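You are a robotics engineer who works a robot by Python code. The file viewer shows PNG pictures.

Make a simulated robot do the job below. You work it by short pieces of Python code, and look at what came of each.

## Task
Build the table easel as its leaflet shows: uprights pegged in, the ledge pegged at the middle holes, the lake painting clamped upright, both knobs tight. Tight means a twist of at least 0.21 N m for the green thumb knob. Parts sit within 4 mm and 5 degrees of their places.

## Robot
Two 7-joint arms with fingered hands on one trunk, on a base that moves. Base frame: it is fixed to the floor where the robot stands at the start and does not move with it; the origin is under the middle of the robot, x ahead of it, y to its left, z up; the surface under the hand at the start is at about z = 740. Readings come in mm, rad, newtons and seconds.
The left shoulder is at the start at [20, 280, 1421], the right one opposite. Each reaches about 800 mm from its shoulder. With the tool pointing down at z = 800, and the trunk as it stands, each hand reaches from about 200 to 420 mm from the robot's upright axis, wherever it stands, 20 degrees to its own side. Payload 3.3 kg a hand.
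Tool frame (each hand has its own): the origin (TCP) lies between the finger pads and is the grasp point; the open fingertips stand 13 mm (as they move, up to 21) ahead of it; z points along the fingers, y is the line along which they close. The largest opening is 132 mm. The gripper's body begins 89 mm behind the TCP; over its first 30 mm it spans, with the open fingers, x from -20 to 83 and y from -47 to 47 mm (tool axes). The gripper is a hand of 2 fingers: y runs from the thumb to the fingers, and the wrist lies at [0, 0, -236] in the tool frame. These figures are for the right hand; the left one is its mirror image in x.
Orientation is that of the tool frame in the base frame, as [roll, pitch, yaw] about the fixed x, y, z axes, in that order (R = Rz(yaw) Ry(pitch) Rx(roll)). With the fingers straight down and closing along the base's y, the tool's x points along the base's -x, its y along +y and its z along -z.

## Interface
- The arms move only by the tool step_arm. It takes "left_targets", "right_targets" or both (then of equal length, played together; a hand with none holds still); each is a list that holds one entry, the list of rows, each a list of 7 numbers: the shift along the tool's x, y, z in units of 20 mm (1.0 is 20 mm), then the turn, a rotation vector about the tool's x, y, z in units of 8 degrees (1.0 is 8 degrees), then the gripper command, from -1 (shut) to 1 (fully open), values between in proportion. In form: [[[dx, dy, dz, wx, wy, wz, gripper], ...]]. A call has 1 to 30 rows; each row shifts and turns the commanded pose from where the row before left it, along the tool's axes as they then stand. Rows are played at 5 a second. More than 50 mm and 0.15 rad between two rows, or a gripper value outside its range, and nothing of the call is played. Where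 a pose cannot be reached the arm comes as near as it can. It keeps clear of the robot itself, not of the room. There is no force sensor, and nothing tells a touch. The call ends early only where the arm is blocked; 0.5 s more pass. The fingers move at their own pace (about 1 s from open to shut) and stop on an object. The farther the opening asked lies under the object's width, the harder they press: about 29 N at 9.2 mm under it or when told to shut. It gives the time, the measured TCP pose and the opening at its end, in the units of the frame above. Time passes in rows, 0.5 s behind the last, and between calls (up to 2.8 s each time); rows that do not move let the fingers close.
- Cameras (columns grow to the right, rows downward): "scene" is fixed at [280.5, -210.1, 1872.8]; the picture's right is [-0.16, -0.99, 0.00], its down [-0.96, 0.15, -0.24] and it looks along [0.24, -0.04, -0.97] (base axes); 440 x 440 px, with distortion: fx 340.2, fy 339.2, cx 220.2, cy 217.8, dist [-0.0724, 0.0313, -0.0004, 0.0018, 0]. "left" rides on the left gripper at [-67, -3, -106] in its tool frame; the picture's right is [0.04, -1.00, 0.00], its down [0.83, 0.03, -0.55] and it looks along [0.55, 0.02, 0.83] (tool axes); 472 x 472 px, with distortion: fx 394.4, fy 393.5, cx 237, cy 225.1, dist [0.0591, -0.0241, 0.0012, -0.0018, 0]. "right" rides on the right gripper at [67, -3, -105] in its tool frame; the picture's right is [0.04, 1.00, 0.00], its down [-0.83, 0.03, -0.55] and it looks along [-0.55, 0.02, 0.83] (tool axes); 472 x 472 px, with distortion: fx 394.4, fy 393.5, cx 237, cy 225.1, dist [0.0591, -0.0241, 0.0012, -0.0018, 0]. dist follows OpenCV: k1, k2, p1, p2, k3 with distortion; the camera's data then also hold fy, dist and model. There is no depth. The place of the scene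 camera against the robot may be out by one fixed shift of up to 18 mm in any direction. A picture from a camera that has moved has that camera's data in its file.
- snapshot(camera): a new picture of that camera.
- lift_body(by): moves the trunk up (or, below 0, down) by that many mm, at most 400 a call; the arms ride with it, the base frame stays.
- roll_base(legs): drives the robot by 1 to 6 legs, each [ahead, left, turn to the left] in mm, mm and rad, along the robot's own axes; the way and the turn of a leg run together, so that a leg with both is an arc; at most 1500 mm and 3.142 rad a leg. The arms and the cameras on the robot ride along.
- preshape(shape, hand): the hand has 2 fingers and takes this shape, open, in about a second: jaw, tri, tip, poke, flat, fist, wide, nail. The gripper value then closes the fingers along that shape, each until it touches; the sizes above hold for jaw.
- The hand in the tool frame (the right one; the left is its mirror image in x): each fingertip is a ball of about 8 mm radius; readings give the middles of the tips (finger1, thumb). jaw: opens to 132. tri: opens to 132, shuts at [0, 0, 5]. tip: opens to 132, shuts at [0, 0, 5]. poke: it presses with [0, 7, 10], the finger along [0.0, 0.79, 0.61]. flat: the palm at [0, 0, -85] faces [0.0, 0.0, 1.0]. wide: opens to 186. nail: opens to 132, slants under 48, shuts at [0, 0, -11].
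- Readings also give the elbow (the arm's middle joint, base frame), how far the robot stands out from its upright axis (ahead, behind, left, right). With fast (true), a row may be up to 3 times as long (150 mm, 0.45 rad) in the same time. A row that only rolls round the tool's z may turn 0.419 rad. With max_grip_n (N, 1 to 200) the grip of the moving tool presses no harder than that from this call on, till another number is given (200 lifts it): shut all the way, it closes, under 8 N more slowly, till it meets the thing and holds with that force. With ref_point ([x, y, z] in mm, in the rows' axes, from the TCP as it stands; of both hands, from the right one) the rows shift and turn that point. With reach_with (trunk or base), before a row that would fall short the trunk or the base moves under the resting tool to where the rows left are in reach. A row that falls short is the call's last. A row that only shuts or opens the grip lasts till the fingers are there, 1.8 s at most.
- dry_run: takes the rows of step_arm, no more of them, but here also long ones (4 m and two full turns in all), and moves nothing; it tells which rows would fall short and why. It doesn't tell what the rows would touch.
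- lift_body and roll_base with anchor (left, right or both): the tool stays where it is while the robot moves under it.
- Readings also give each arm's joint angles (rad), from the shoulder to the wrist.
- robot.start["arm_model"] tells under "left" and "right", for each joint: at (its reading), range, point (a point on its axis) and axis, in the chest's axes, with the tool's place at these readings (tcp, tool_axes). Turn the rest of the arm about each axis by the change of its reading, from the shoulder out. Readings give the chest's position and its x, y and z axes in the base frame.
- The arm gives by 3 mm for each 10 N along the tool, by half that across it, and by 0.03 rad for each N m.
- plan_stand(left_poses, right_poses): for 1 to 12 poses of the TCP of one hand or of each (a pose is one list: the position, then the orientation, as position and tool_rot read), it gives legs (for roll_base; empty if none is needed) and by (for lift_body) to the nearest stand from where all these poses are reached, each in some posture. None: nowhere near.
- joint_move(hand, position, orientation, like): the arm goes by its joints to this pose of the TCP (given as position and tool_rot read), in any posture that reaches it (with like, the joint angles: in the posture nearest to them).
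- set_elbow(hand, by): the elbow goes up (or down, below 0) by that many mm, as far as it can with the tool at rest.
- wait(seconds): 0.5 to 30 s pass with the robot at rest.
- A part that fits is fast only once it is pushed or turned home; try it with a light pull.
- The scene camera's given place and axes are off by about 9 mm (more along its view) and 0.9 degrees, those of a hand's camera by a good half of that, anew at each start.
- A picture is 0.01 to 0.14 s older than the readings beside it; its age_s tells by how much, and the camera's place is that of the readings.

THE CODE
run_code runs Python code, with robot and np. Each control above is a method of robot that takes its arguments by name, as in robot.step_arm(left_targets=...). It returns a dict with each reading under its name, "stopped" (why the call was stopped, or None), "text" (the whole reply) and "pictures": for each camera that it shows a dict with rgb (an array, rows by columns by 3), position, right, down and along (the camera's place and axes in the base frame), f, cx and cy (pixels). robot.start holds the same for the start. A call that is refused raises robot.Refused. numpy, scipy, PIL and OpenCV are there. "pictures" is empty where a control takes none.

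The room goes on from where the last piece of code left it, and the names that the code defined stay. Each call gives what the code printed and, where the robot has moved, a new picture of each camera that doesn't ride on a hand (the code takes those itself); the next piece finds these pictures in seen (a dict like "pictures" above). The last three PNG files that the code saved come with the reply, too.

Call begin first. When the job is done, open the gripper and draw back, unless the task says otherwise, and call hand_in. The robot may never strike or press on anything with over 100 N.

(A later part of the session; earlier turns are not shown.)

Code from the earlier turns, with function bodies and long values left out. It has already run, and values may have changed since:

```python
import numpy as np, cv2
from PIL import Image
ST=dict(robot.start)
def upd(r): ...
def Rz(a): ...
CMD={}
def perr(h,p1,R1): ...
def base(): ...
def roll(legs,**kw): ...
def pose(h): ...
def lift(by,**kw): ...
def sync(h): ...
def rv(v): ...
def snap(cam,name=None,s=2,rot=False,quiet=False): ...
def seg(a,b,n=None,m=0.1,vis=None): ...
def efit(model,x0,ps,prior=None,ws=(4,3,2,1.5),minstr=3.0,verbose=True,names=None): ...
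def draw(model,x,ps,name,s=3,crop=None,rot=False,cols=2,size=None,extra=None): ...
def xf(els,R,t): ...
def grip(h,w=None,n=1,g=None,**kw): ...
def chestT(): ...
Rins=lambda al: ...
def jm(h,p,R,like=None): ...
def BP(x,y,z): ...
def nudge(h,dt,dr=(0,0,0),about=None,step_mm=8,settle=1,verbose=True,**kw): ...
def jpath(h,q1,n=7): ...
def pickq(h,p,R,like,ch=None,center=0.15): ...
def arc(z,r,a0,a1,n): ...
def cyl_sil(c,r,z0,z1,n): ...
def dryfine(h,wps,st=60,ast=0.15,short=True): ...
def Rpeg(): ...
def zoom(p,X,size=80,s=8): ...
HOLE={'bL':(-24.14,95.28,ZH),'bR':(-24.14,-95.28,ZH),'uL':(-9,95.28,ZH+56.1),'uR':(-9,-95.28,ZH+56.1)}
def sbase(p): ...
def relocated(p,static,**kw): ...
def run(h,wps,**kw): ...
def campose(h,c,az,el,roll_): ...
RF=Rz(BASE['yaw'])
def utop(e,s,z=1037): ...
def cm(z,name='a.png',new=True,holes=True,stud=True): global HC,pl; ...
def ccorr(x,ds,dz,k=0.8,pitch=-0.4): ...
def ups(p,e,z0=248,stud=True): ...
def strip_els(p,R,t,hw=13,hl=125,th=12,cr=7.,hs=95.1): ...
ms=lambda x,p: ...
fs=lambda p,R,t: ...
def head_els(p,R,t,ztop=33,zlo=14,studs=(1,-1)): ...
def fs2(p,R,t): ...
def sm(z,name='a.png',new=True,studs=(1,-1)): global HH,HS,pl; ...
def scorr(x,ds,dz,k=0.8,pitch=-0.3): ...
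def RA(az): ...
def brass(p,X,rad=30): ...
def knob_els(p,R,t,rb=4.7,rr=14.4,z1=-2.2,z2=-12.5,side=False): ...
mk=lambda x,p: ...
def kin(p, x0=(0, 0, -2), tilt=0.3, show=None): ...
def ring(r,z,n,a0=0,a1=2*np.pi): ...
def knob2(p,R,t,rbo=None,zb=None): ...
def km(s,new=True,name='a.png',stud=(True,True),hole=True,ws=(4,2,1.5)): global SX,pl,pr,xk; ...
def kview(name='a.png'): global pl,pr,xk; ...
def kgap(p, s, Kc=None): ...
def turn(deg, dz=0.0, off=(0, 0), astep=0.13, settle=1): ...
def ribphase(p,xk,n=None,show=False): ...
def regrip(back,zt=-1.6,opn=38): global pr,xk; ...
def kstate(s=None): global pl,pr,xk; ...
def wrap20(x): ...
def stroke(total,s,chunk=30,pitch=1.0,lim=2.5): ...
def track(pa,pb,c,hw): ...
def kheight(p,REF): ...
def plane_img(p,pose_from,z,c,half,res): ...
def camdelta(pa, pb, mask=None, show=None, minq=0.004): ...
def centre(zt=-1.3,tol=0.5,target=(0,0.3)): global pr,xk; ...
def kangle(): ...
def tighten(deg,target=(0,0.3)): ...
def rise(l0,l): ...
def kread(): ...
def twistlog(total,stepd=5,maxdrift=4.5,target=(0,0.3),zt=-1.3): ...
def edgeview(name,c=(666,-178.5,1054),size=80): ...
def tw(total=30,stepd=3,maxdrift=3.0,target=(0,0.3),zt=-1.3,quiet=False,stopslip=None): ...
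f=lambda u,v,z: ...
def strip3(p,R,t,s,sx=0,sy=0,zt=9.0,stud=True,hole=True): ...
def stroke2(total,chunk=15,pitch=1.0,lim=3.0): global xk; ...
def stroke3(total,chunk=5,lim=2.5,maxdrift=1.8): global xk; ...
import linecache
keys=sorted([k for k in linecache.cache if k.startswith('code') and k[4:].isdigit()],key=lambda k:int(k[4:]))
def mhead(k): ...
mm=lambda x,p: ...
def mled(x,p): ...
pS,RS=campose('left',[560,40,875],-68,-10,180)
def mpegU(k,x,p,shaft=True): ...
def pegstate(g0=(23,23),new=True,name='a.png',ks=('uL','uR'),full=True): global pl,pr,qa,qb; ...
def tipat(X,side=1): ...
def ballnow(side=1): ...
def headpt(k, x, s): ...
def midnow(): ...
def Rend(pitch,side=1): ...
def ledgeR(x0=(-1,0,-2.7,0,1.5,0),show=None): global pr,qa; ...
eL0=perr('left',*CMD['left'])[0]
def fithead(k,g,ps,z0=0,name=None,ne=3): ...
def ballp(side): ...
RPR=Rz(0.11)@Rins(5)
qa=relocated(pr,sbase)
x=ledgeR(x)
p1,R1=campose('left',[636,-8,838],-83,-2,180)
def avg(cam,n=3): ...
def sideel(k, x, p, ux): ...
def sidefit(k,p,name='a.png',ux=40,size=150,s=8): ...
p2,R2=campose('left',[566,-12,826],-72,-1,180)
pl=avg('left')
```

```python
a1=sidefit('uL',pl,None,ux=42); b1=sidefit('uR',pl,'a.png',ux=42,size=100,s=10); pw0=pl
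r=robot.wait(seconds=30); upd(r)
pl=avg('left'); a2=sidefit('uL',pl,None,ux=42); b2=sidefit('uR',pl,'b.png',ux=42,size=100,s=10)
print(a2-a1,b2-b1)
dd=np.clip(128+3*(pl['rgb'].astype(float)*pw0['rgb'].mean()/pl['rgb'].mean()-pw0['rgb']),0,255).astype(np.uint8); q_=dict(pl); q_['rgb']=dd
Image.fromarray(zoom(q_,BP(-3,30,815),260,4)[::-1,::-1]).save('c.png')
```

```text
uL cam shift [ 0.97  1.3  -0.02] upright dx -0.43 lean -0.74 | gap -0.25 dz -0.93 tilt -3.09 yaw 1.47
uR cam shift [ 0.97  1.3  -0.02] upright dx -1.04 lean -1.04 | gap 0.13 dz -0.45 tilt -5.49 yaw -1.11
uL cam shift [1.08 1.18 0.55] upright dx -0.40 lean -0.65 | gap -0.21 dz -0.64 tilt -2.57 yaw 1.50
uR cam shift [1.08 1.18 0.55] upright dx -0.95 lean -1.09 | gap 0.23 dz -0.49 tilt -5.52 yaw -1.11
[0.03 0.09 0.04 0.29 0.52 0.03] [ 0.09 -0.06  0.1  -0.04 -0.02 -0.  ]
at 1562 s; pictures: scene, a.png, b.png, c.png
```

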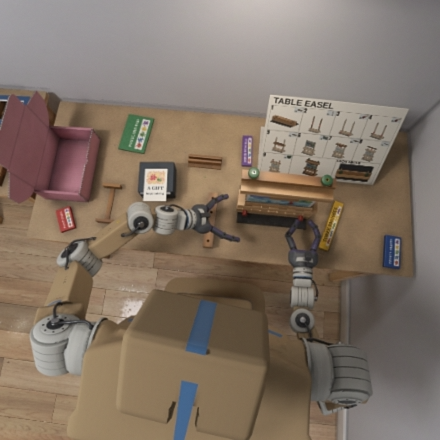

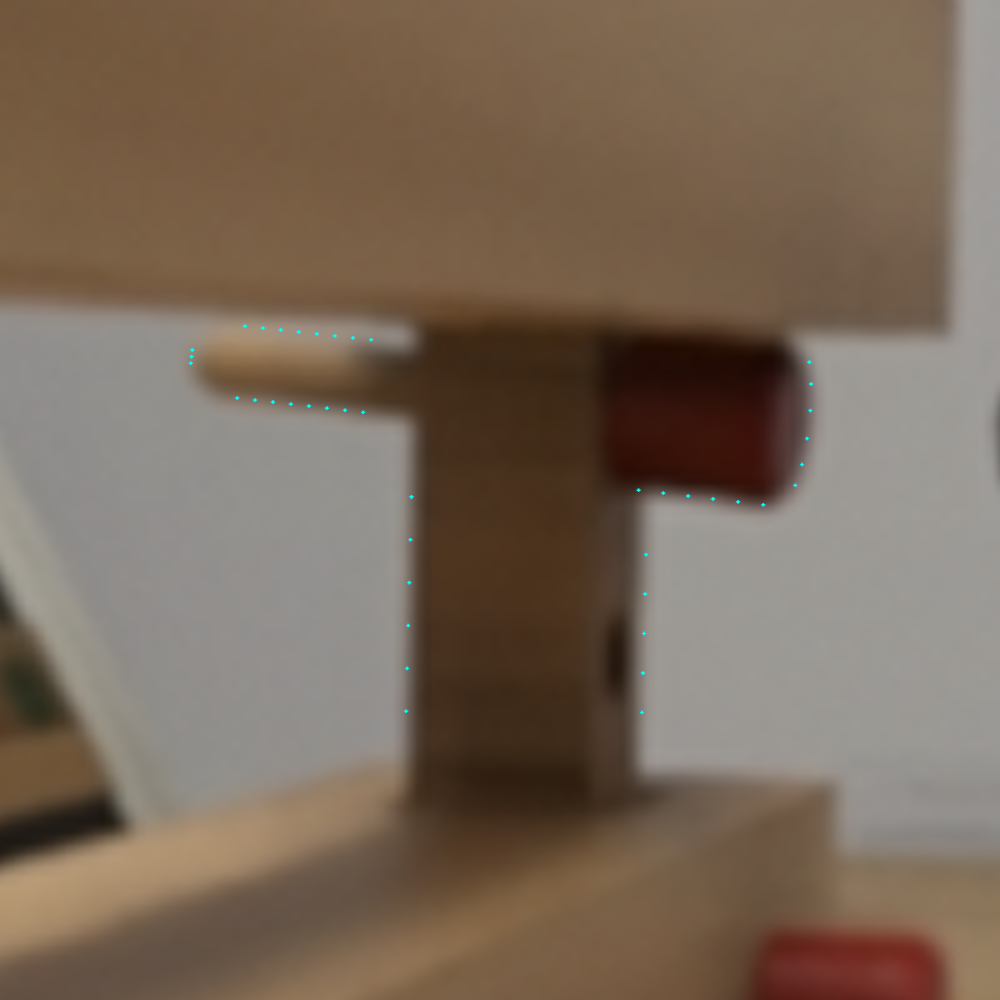

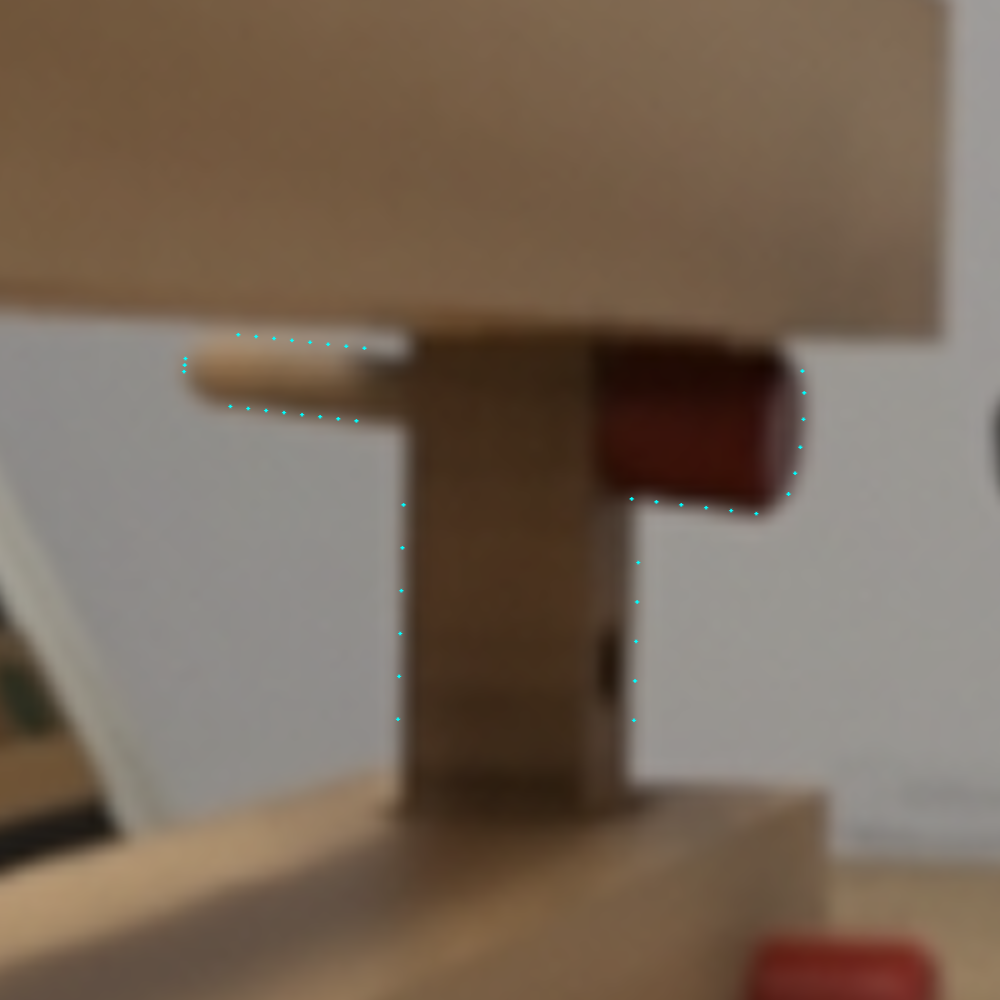

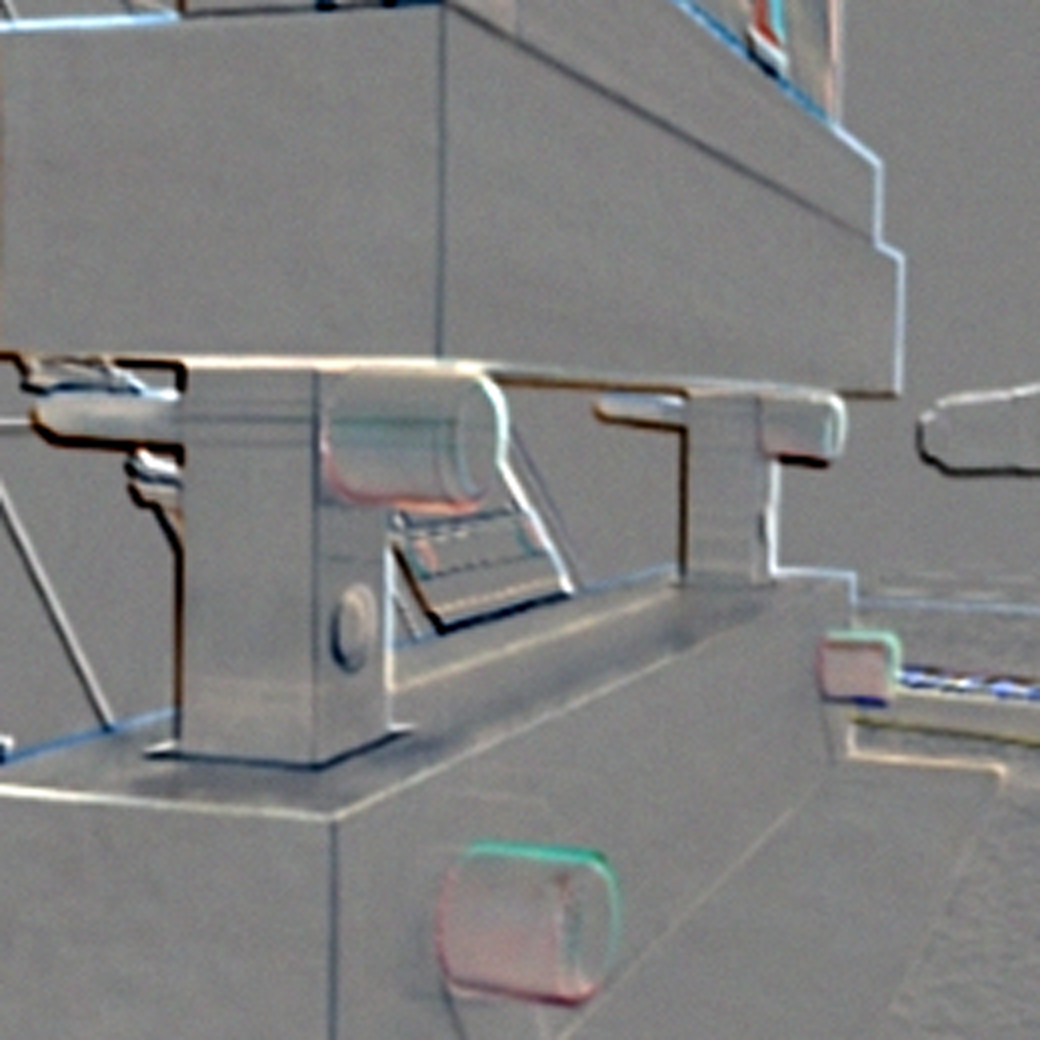

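```python
run('right',[(np.array([560,-372,835.]),RPR),(np.array([565,-320,862.]),Rins(8))])
run('left',[(np.array([590,-70,860.]),pose('left')[1]),(np.array([580,115,900.]),RS)])
lift(267); sync('left'); sync('right')
c=chestT()[0]
pJ=c+np.array([342,-215,-311.]); qJ=pickq('right',pJ,RA(270),[1.656,0.55,-1.705,1.979,-1.459,0.021,-0.14]); jpath('right',qJ)
print(pose('left')[0])
```

```text
right at [ 565.99 -319.11  861.2 ] err [-0.99 -0.89  0.8 ] [ 0.24 -0.12 -0.17] gap 26.1 elb [  86. -412.  931.] t 1563.6
[-0.532, 0.164, -0.443, 2.117, 0.475, -0.07, 1.487]
left at [579.02 113.89 900.9 ] err [ 0.98  1.11 -0.9 ] [-0.08  0.02  0.37] gap 131.2 elb [ 332.  429. 1080.] t 1566.7
[0.719, 1.045, -0.705, 2.007, -1.058, 0.026, -0.468]
chest [ 191.5   -92.55 1458.4 ] L [ 582.03  115.41 1168.  ] R [ 566.64 -318.83 1128.3 ]
q [ 1.92  0.47 -2.11  2.   -1.1   0.13 -0.09] err 0.0 margin 0.36 elbow [ 469. -479. 1539.]
tcp / wrist / elbow
 [[ 563. -319. 1131.  329. -319. 1163.   70. -378. 1202.]
 [ 594. -121. 1291.  401. -240. 1226.  183. -390. 1169.]
 [ 492.   19. 1377.  420. -184. 1281.  298. -404. 1183.]
 [ 374.   68. 1331.  422. -162. 1304.  395. -419. 1240.]
 [ 346.   15. 1210.  442. -178. 1307.  462. -437. 1329.]
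 [ 424. -123. 1125.  487. -230. 1326.  487. -457. 1434.]
 [ 533. -308. 1147.  533. -308. 1384.  469. -479. 1539.]]
[ 582.03  115.41 1168.  ]
at 1570 s; pictures: scene
```

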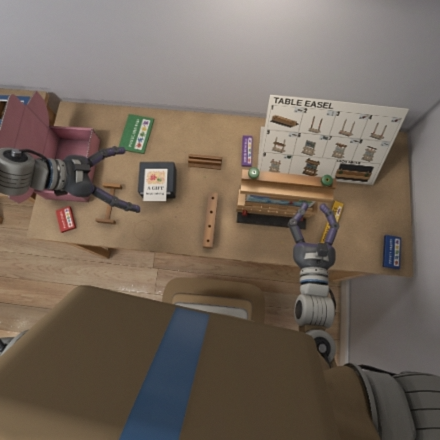

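```python
jm('right',pJ,RA(270),[1.656,0.55,-1.705,1.979,-1.459,0.021,-0.14])
b,hd=base(); d=Rz(-hd)[:2,:2]@(np.array([250,-170])-b); roll([[d[0],d[1],np.radians(-hd)]]); sync('left'); sync('right')
grip('right',44,n=1,max_grip_n=200)
run('right',[(np.array([666,-367,1140.]),RA(270)),(np.array([666,-367,1096.]),RA(270))])
pr=snap('right',quiet=True); xk=kin(pr,x0=(0,0,27),show='a.png'); print(xk,pr['tcp'][0]+pr['tcp'][1]@xk[:3],ribphase(pr,xk,18))
```

```text
right jm None (array([-1.57, -1.38,  0.3 ]), array([-0.23, -0.09, -0.06])) [1.799, 0.515, -1.95, 2.007, -1.244, 0.07, -0.099] [ 472. -492. 1514.]
base T (array([ 253.22, -174.3 ]), np.float64(-0.38338157096681513)) stands out [478.0, 286.0, 594.0, 466.0]
right gap 44.5 [[-0.1, 30.2, 4.3], [0.1, -31.1, 4.5]] pos [ 593.12 -390.44 1146.4 ]
right at [ 665.86 -366.67 1097.4 ] err [ 0.14 -0.33 -1.4 ] [ 0.06 -0.15 -0.12] gap 44.5 elb [ 552. -519. 1481.] t 1579.1
[1.667, 0.323, -2.009, 1.525, -1.168, 0.108, -0.374]
[-0.55 -1.34 29.75  0.04  0.03] [ 667.12 -366.15 1067.64] [-7.13 -7.24]
at 1579 s; pictures: scene, a.png
```

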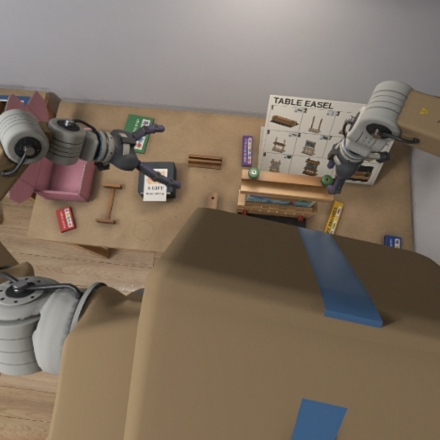

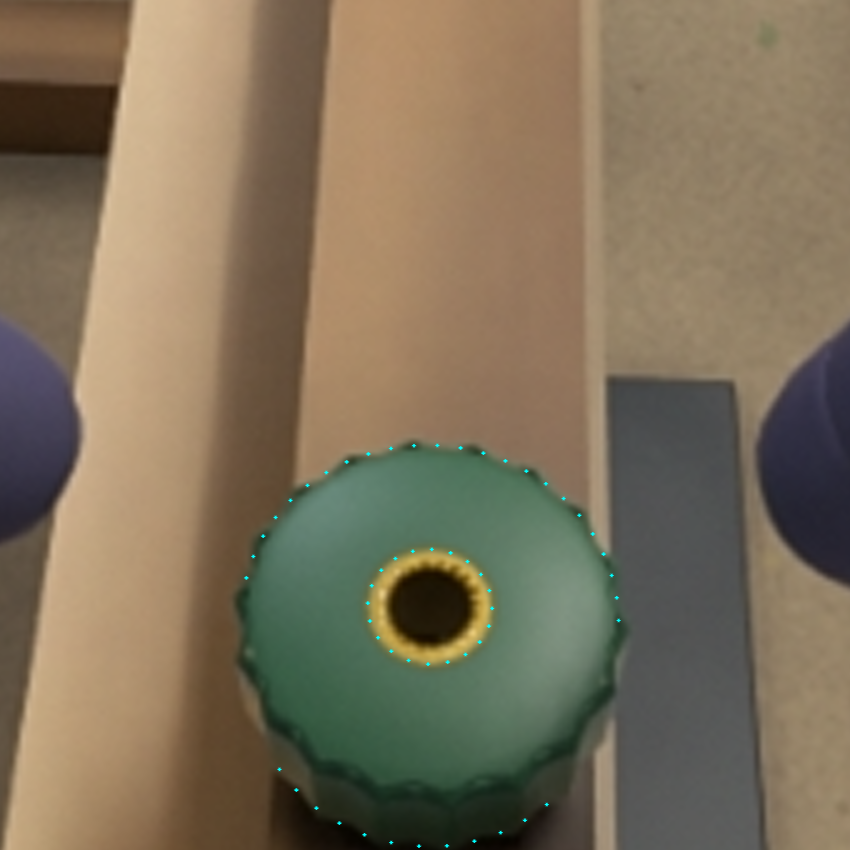

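```python
R=CMD['right'][1]; nudge('right',R@((xk[:3]-[0,0.3,8])*[0.8,0.8,1]),step_mm=8,verbose=False); turn(8)
pr=snap('right',quiet=True); xk=kin(pr,x0=(0,0,8)); print(xk)
R=CMD['right'][1]; nudge('right',R@((xk[:3]-[0,0.3,1])*[0.8,0.8,1]),step_mm=4,verbose=False)
grip('right',38,n=1)
pa=tw(30,stepd=2,maxdrift=2.0,stopslip=5.8,target=(-0.2,0.5))
```

```text
[-2.17 -0.22  7.44  0.02 -0.11]
right gap 37.4 [[-0.6, 25.1, 5.4], [-0.2, -27.8, 5.2]] pos [ 666.54 -365.36 1069.1 ]
centred [ 0.21  0.07 -2.45] gripped [-1.05  2.04 -1.7 ] phase [4.2 4.9]
2: slip -1.8 knob -0.0 dx -1.0 ph 2.8 | 4: slip -3.5 knob 0.4 dx -0.8 ph 1.0 | 6: slip -5.3 knob 0.1 dx -0.7 ph -0.8 | 8: slip -6.7 knob 0.7 dx -0.7 ph -2.1
spring-back [-0.42  0.08  1.76 -0.01 -0.03 -0.78] 83 96 -> 0.45 N m
knob advanced (mod 20) [0.09 0.11]
at 1593 s; pictures: scene
```

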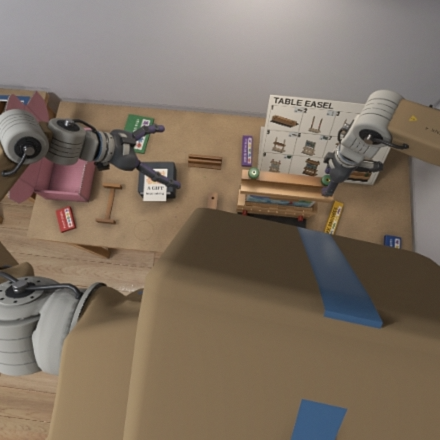

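```python
grip('right',44,n=1)
sync('right'); nudge('right',[0,0,60],step_mm=20,verbose=False)
roll([[0,190,0]]); sync('left'); sync('right')
run('right',[(np.array([666,-177,1096.]),RA(270))])
pr=snap('right',quiet=True); xk=kin(pr,x0=(0,0,27)); print(xk,pr['tcp'][0]+pr['tcp'][1]@xk[:3],ribphase(pr,xk,18))
assert np.hypot(xk[0],xk[1])<8 and 22<xk[2]<33
R=CMD['right'][1]; nudge('right',R@((xk[:3]-[0,0.3,8])*[0.8,0.8,1]),step_mm=8,verbose=False)
pr=snap('right',quiet=True); xk=kin(pr,x0=(0,0,8)); print(xk)
R=CMD['right'][1]; nudge('right',R@((xk[:3]-[0,0.3,1])*[0.8,0.8,1]),step_mm=4,verbose=False)
grip('right',38,n=1)
pa=tw(30,stepd=2,maxdrift=2.0,stopslip=8.0,target=(-0.6,0.5))
```

```text
right gap 43.0 [[0.2, 29.5, 5.3], [0.1, -30.2, 5.2]] pos [ 667.2  -365.49 1066.  ]
base T (array([250.72,  18.77]), np.float64(-0.38338157096681513)) stands out [486.0, 286.0, 596.0, 422.0]
right at [ 666.57 -178.34 1095.7 ] err [-0.57  1.34  0.3 ] [-0.06 -0.21  0.05] gap 42.9 elb [ 551. -334. 1475.] t 1598.4
[1.67, 0.332, -2.004, 1.531, -1.175, 0.112, -0.377]
[-2.02 -0.45 28.11  0.03  0.08] [ 666.92 -176.3  1067.6 ] [-6.06 -5.43]
[0.29 1.09 8.04 0.05 0.13]
right gap 37.5 [[0.2, 25.5, 5.1], [0.0, -26.8, 4.0]] pos [ 665.   -176.69 1069.1 ]
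centred [-0.87  0.62 -1.1 ] gripped [-1.39  1.2  -1.06] phase [-6.5 -5.3]
2: slip -2.0 knob -0.1 dx -1.3 ph -8.0 | 4: slip -3.3 knob 0.1 dx -1.0 ph -9.3 | 6: slip -5.6 knob -0.2 dx -1.2 ph 8.5 | 8: slip -7.5 knob -0.1 dx -1.2 ph 6.5 | 10: slip -8.6 knob 0.5 dx -1.2 ph 5.5
spring-back [-0.07  0.13  1.23  0.02 -0.03 -0.93] 117 142 -> 0.54 N m
knob advanced (mod 20) [0.33 0.21]
at 1610 s; pictures: scene
```

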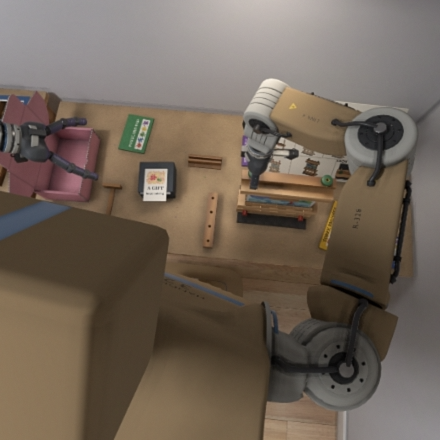

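```python
grip('right',44,n=1)
sync('right'); nudge('right',[0,0,60],step_mm=20,verbose=False)
c=chestT()[0]; run('right',[(c+np.array([342,-215,-311.]),RA(270))])
b,hd=base(); d=Rz(-hd)[:2,:2]@(np.array([185,-92])-b); roll([[d[0],d[1],np.radians(-hd)]]); sync('left'); sync('right')
c=chestT()[0]; jm('right',c+np.array([375,-225,-325.]),Rins(8),[-0.3,0.36,-0.83,2.04,0.9,-0.15,1.58])
lift(-130); sync('left'); sync('right')
p1,R1=campose('left',[575,40,1005],-70,-2,180); print(p1,dryfine('left',[(p1,R1)]))
run('left',[(p1,R1)],settle=1)
pl=avg('left'); Image.fromarray(zoom(pl,BP(-10,40,1005),270,5)[::-1,::-1]).save('a.png')
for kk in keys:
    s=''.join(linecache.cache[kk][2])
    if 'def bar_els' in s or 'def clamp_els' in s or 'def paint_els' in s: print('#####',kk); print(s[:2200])
```

```text
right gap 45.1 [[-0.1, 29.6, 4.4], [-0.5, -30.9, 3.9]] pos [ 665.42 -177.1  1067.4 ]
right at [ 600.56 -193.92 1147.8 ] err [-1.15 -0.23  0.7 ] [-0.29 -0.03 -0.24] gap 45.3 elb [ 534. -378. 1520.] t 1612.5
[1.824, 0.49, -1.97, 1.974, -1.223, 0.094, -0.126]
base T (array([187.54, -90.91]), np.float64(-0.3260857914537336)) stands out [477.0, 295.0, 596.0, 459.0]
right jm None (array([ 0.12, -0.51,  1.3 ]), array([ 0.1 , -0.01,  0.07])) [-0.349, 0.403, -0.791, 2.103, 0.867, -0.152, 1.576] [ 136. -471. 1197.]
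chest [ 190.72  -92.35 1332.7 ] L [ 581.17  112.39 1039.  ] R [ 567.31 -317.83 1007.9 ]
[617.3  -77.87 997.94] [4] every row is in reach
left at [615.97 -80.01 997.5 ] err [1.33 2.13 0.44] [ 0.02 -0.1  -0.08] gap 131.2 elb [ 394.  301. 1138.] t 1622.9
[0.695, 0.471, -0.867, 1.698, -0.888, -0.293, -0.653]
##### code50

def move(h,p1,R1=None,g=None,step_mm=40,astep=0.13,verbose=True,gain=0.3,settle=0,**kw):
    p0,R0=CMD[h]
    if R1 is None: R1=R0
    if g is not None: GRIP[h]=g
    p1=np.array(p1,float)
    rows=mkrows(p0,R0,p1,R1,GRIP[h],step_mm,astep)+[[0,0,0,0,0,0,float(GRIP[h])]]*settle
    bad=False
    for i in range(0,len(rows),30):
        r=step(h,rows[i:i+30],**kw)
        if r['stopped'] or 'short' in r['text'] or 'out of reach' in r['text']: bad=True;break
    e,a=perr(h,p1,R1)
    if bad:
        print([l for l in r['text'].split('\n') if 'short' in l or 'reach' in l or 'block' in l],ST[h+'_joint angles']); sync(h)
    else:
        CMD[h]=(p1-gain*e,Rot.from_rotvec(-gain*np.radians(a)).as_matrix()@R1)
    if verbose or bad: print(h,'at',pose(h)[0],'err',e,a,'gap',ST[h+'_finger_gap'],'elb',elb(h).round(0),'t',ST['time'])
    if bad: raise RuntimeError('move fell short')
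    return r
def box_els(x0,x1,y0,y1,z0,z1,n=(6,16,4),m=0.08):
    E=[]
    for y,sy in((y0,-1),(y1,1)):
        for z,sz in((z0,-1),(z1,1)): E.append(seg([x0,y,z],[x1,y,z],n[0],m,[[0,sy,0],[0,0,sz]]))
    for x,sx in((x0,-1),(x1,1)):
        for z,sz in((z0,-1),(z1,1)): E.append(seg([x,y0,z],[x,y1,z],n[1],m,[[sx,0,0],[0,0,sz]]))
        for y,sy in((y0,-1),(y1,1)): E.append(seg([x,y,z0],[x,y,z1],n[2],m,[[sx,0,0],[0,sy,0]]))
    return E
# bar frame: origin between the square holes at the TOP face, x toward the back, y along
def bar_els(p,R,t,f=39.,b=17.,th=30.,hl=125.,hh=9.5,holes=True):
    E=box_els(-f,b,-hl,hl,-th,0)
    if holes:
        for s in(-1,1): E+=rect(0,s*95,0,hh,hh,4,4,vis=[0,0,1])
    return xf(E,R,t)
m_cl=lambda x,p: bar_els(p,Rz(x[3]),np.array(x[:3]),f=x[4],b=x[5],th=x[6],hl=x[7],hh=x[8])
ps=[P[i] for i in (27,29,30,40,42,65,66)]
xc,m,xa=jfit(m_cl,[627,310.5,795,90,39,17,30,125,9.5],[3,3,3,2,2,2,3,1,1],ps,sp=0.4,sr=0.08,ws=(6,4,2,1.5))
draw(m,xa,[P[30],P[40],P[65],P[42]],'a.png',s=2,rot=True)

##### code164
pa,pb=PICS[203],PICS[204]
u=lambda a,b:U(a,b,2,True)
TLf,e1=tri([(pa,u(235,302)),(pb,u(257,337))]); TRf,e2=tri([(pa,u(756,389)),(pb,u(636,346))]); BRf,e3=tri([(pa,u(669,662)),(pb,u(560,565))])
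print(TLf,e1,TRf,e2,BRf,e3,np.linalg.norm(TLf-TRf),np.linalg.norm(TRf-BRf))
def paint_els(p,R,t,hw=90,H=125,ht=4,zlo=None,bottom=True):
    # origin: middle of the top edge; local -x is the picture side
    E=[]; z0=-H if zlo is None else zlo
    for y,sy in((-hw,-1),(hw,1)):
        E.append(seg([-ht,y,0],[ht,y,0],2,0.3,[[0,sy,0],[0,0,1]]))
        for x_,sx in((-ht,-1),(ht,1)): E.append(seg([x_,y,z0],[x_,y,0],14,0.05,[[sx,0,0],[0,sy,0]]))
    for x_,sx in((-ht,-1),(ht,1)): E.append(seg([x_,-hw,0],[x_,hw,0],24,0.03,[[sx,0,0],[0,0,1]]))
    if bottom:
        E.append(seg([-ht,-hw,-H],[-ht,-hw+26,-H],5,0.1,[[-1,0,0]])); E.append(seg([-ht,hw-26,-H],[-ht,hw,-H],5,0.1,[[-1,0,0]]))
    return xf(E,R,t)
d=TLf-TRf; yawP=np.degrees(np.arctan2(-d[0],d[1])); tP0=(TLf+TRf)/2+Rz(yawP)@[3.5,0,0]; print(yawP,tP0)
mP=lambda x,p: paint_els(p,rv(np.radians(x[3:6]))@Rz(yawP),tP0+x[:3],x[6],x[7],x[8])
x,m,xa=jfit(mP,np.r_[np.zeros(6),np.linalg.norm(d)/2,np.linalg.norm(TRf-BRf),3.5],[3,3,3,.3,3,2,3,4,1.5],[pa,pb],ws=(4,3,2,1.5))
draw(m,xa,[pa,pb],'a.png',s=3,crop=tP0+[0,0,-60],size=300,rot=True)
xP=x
at 1623 s; pictures: scene, a.png
```

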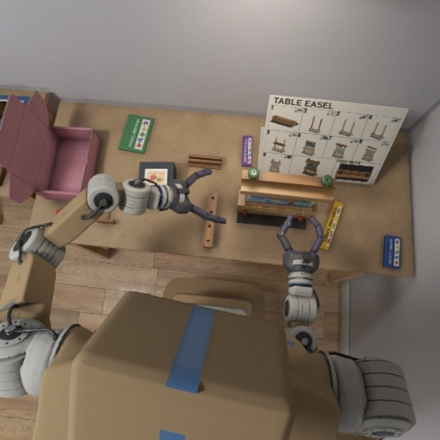

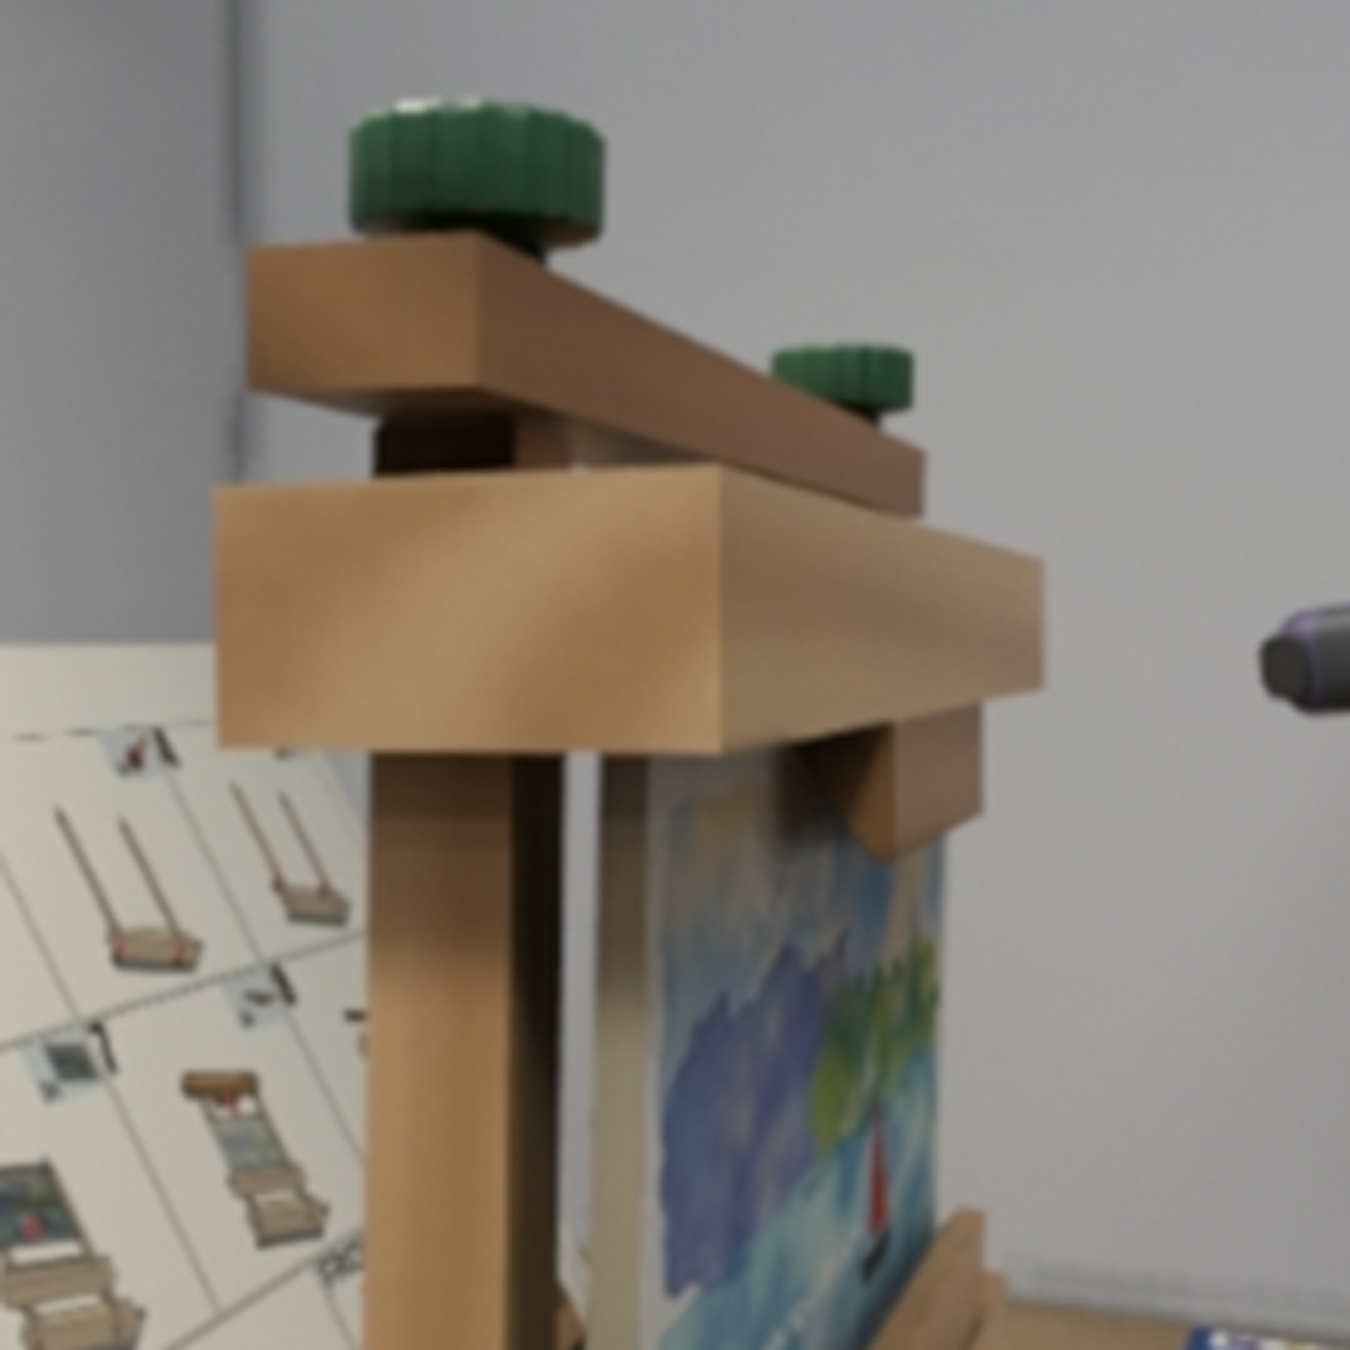

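```python
nudge('left',[0,0,-22],step_mm=22)
pl=avg('left'); q_=dict(pl); q_['rgb']=np.clip(255*(pl['rgb']/255)**0.7,0,255).astype(np.uint8)
Image.fromarray(zoom(q_,BP(-20,50,997),160,8)[::-1,::-1]).save('a.png')
```

```text
left at [617.46 -78.58 976.  ] err [-0.55  0.07 -0.19] [ 0.18 -0.03 -0.01] gap 131.2 elb [ 388.  297. 1131.] t 1623.5
at 1624 s; pictures: scene, a.png
```

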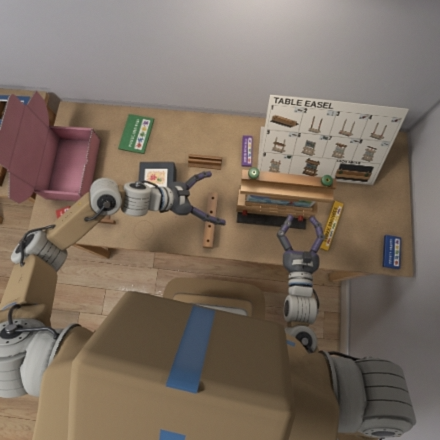

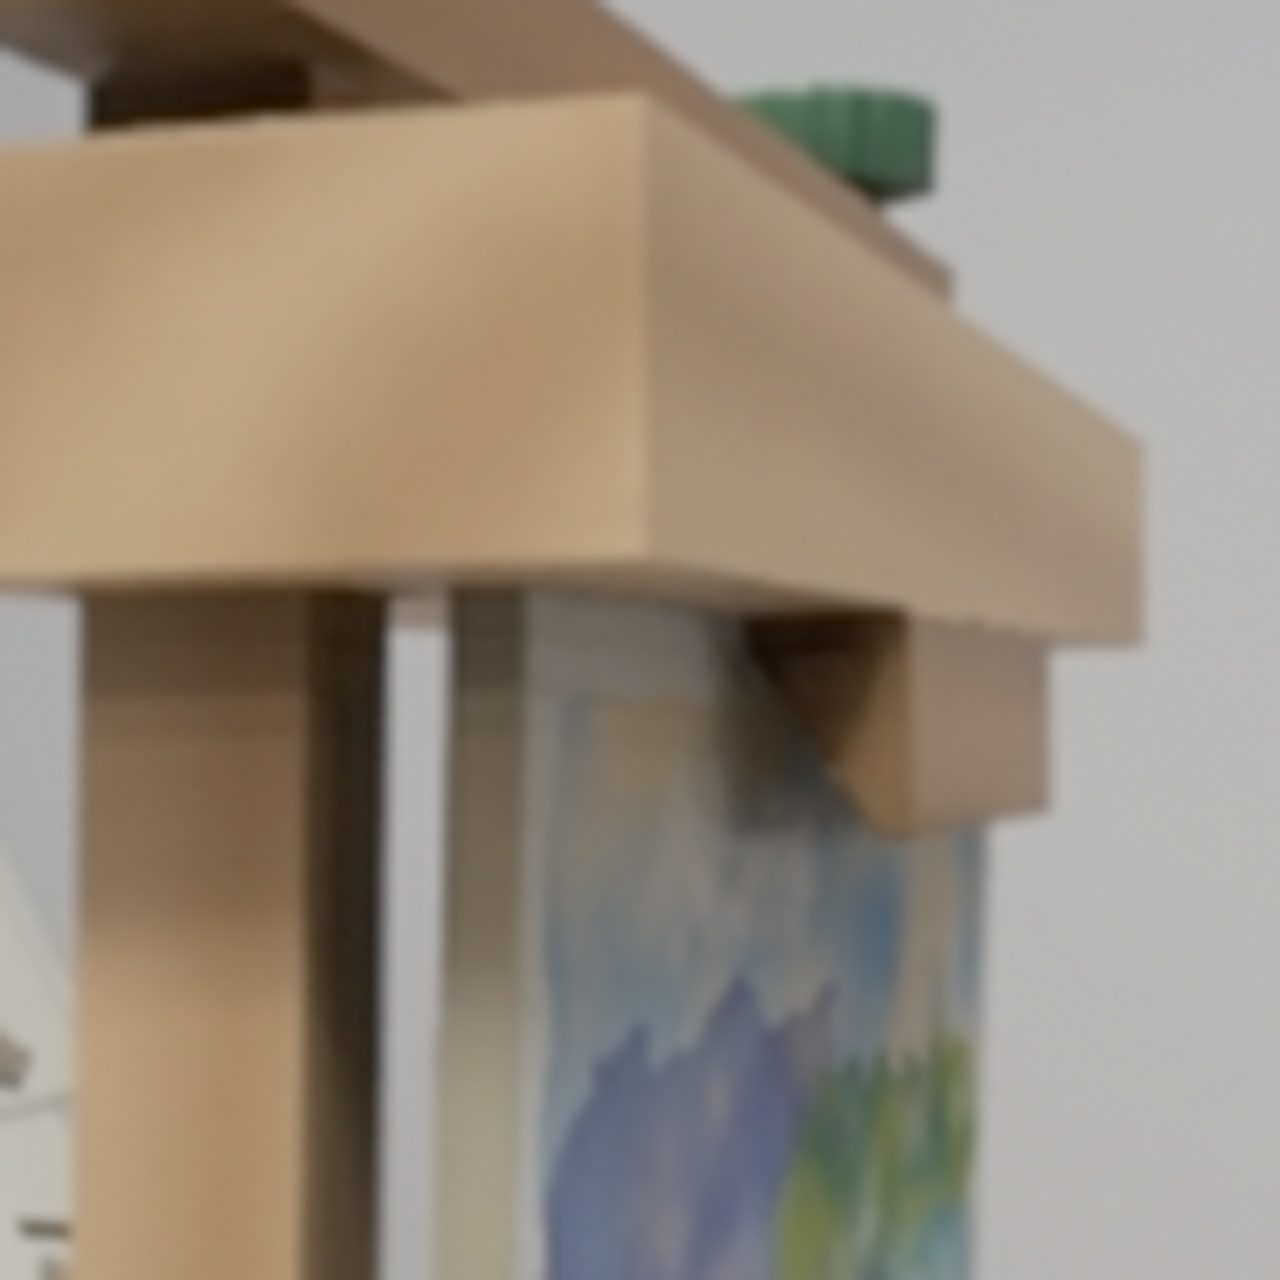

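```python
run('left',[(np.array([590,-90,990.]),pose('left')[1])])
lift(-139); sync('left'); sync('right')
run('left',[(p2,R2)],step_mm=25,settle=1)
pl=avg('left'); a1=sidefit('uL',pl,None,ux=42); b1=sidefit('uR',pl,None,ux=42)
Image.fromarray(zoom(pl,BP(-3,30,815),250,6)[::-1,::-1]).save('a.png')
```

```text
left at [588.69 -89.08 989.6 ] err [ 1.31 -0.92  0.4 ] [-0.17  0.11 -0.35] gap 131.2 elb [ 381.  298. 1126.] t 1624.2
[0.628, 0.478, -0.885, 1.787, -0.848, -0.361, -0.648]
chest [ 196.12  -94.02 1196.3 ] L [590.62 -88.57 851.  ] R [ 568.61 -319.24  869.3 ]
left at [ 603.35 -131.65  821.5 ] err [ 0.85  0.27 -0.37] [0.18 0.03 0.16] gap 131.2 elb [396. 264. 985.] t 1627.4
[0.681, 0.347, -0.986, 1.56, -0.733, -0.295, -0.794]
uL cam shift [0.75 0.02 0.32] upright dx -0.51 lean -0.82 | gap -0.10 dz -0.53 tilt -3.89 yaw -2.13
uR cam shift [0.75 0.02 0.32] upright dx -1.15 lean -1.10 | gap 0.41 dz -0.50 tilt -5.27 yaw -1.24
at 1627 s; pictures: scene, a.png
```

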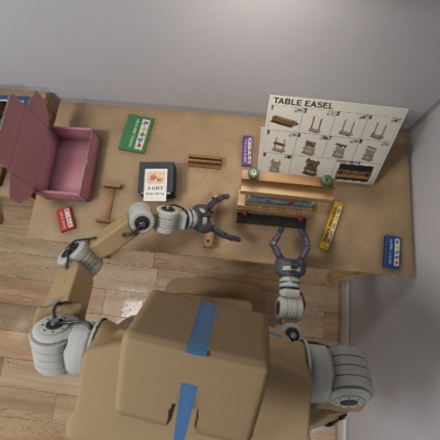

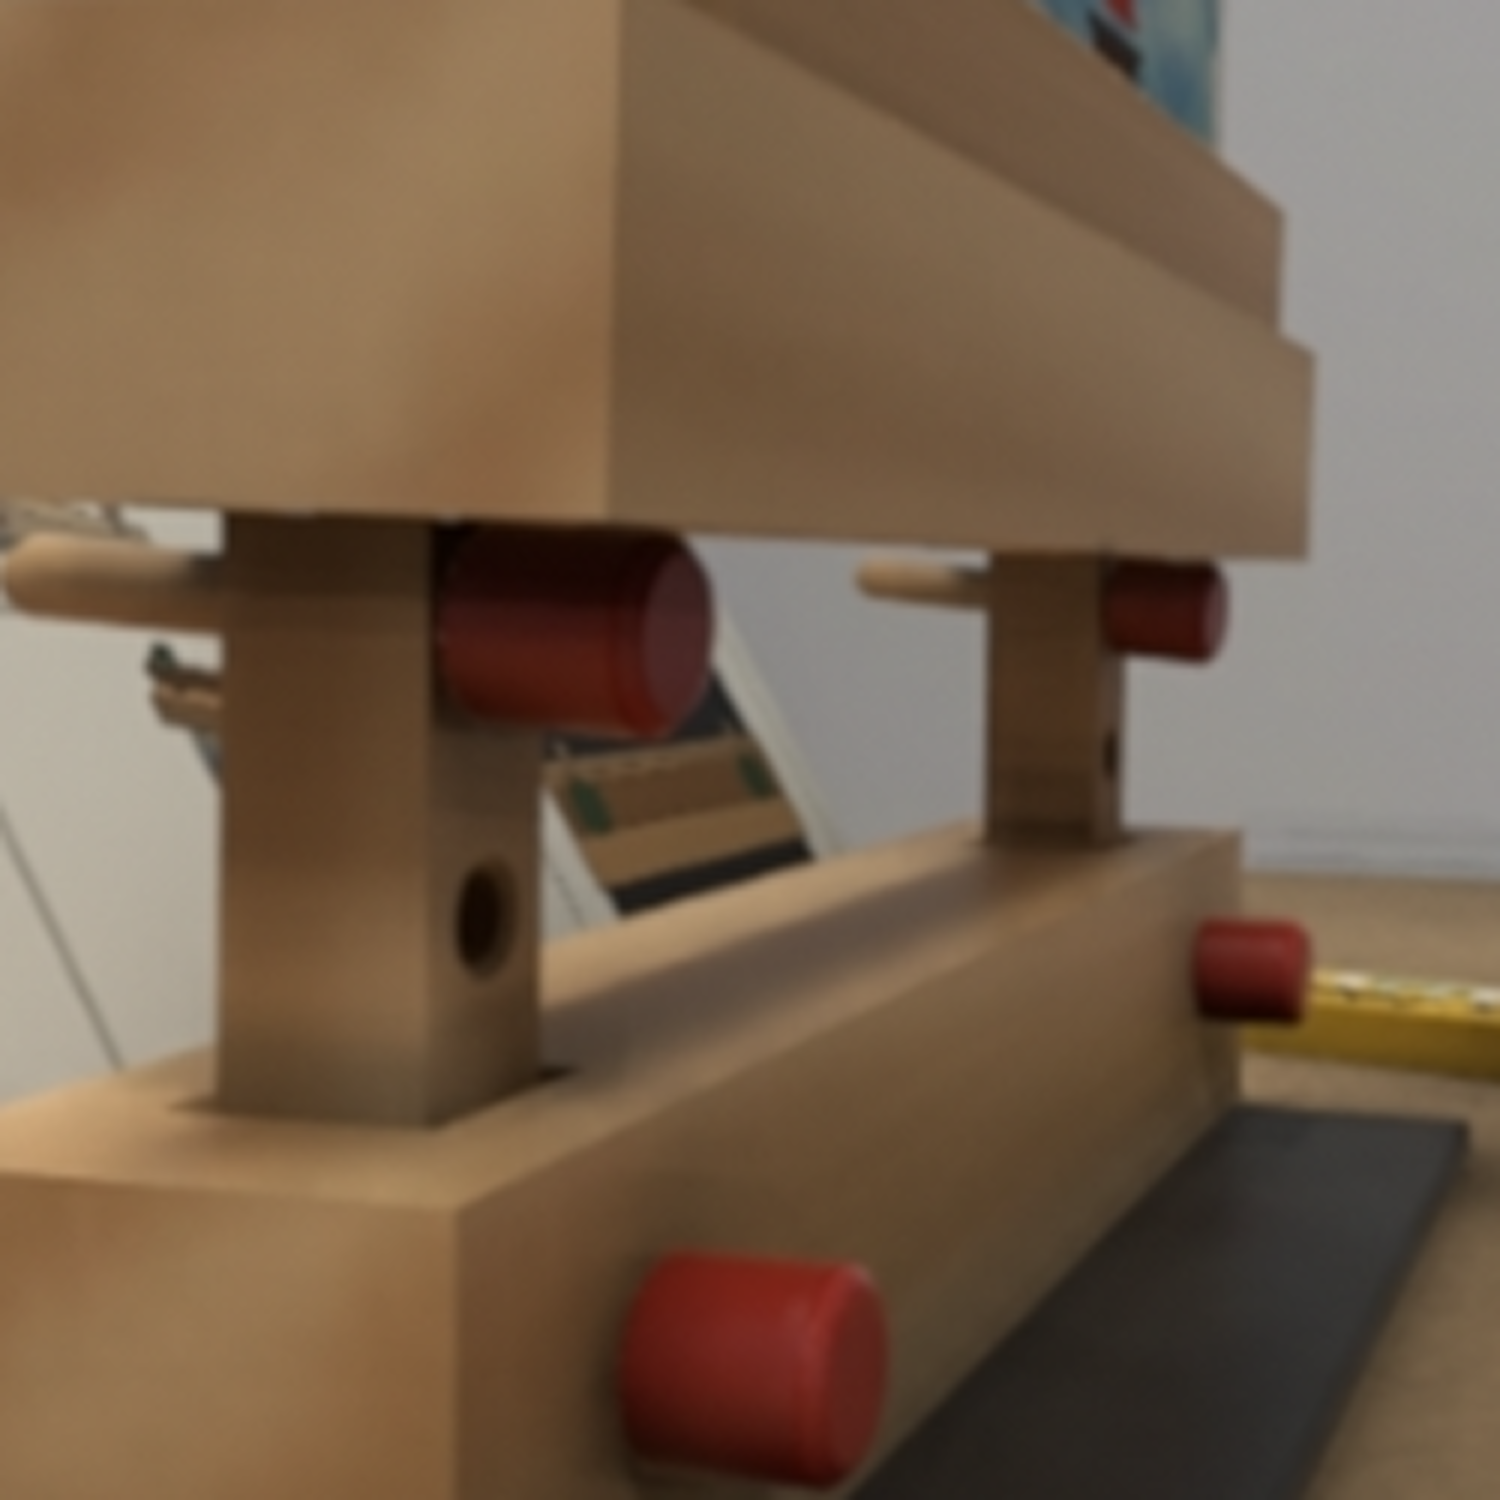

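```python
grip('right',g=-1,n=1,max_grip_n=10)
def goball(B,R,side,n=2):
    global pr,qa
    for i in range(n):
        pr=snap('right',quiet=True); qa=relocated(pr,sbase); sh=qa['position']-pr['position']
        assert np.abs(sh).max()<4, sh
        d=B-ballp(side); print('to go',d)
        if np.abs(d).max()<0.7: break
        nudge('right',d*0.85,step_mm=6,verbose=False)
B=BP(-26.3-8.3-13,HOLE['uR'][1]-0.8,827.5)
run('right',[(B-RPR@[0,7,5]+[-20,0,2],RPR),(B-RPR@[0,7,5],RPR)],step_mm=25,settle=1)
goball(B,RPR,1); goball(B+[8,0,0],RPR,1)
pl=snap('left',quiet=True); pr=snap('right',quiet=True)
Image.fromarray(np.hstack([zoom(pl,BP(-25,-95,828),80,10)[::-1,::-1],zoom(pr,BP(-35,-95,828),200,4)])).save('a.png')
```

```text
right gap 0.0 [[0.2, 6.8, 5.1], [0.6, -6.1, 4.1]] pos [ 568.27 -318.71  867.4 ]
right at [ 618.   -361.32  825.9 ] err [ 0.41 -0.28  2.04] [-0.2   0.03  0.12] gap 0.0 elb [ 125. -406.  919.] t 1632.6
[-0.38, 0.127, -0.215, 1.826, 0.244, 0.072, 1.644]
to go [-1.11 -0.66  2.34]
Traceback (most recent call last):
  File "code328", line 12, in <module>
    goball(B,RPR,1); goball(B+[8,0,0],RPR,1)
    ~~~~~~^^^^^^^^^
  File "code328", line 6, in goball
    assert np.abs(sh).max()<4, sh
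           ^^^^^^^^^^^^^^^^^^
AssertionError: [ 7.47 -0.99 -7.88]
at 1633 s; pictures: scene
```

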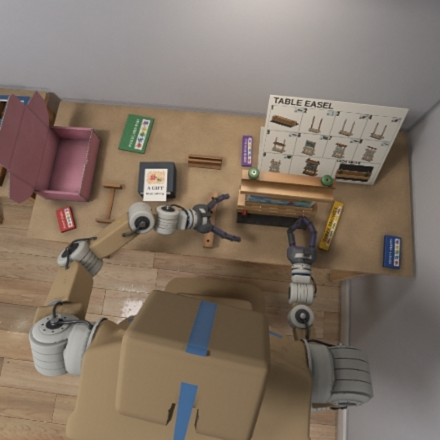

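```python
nudge('right',[6,0,0],step_mm=6)
pl=snap('left',quiet=True); pr=snap('right',quiet=True)
Image.fromarray(np.hstack([zoom(pl,BP(-25,-95,828),80,10)[::-1,::-1],zoom(pr,BP(-35,-95,828),200,4)])).save('a.png')
```

```text
right at [ 622.43 -363.98  828.  ] err [0.92 1.9  1.32] [-0.15  0.14  0.03] gap 0.0 elb [ 132. -409.  921.] t 1633.8
at 1634 s; pictures: scene, a.png
```

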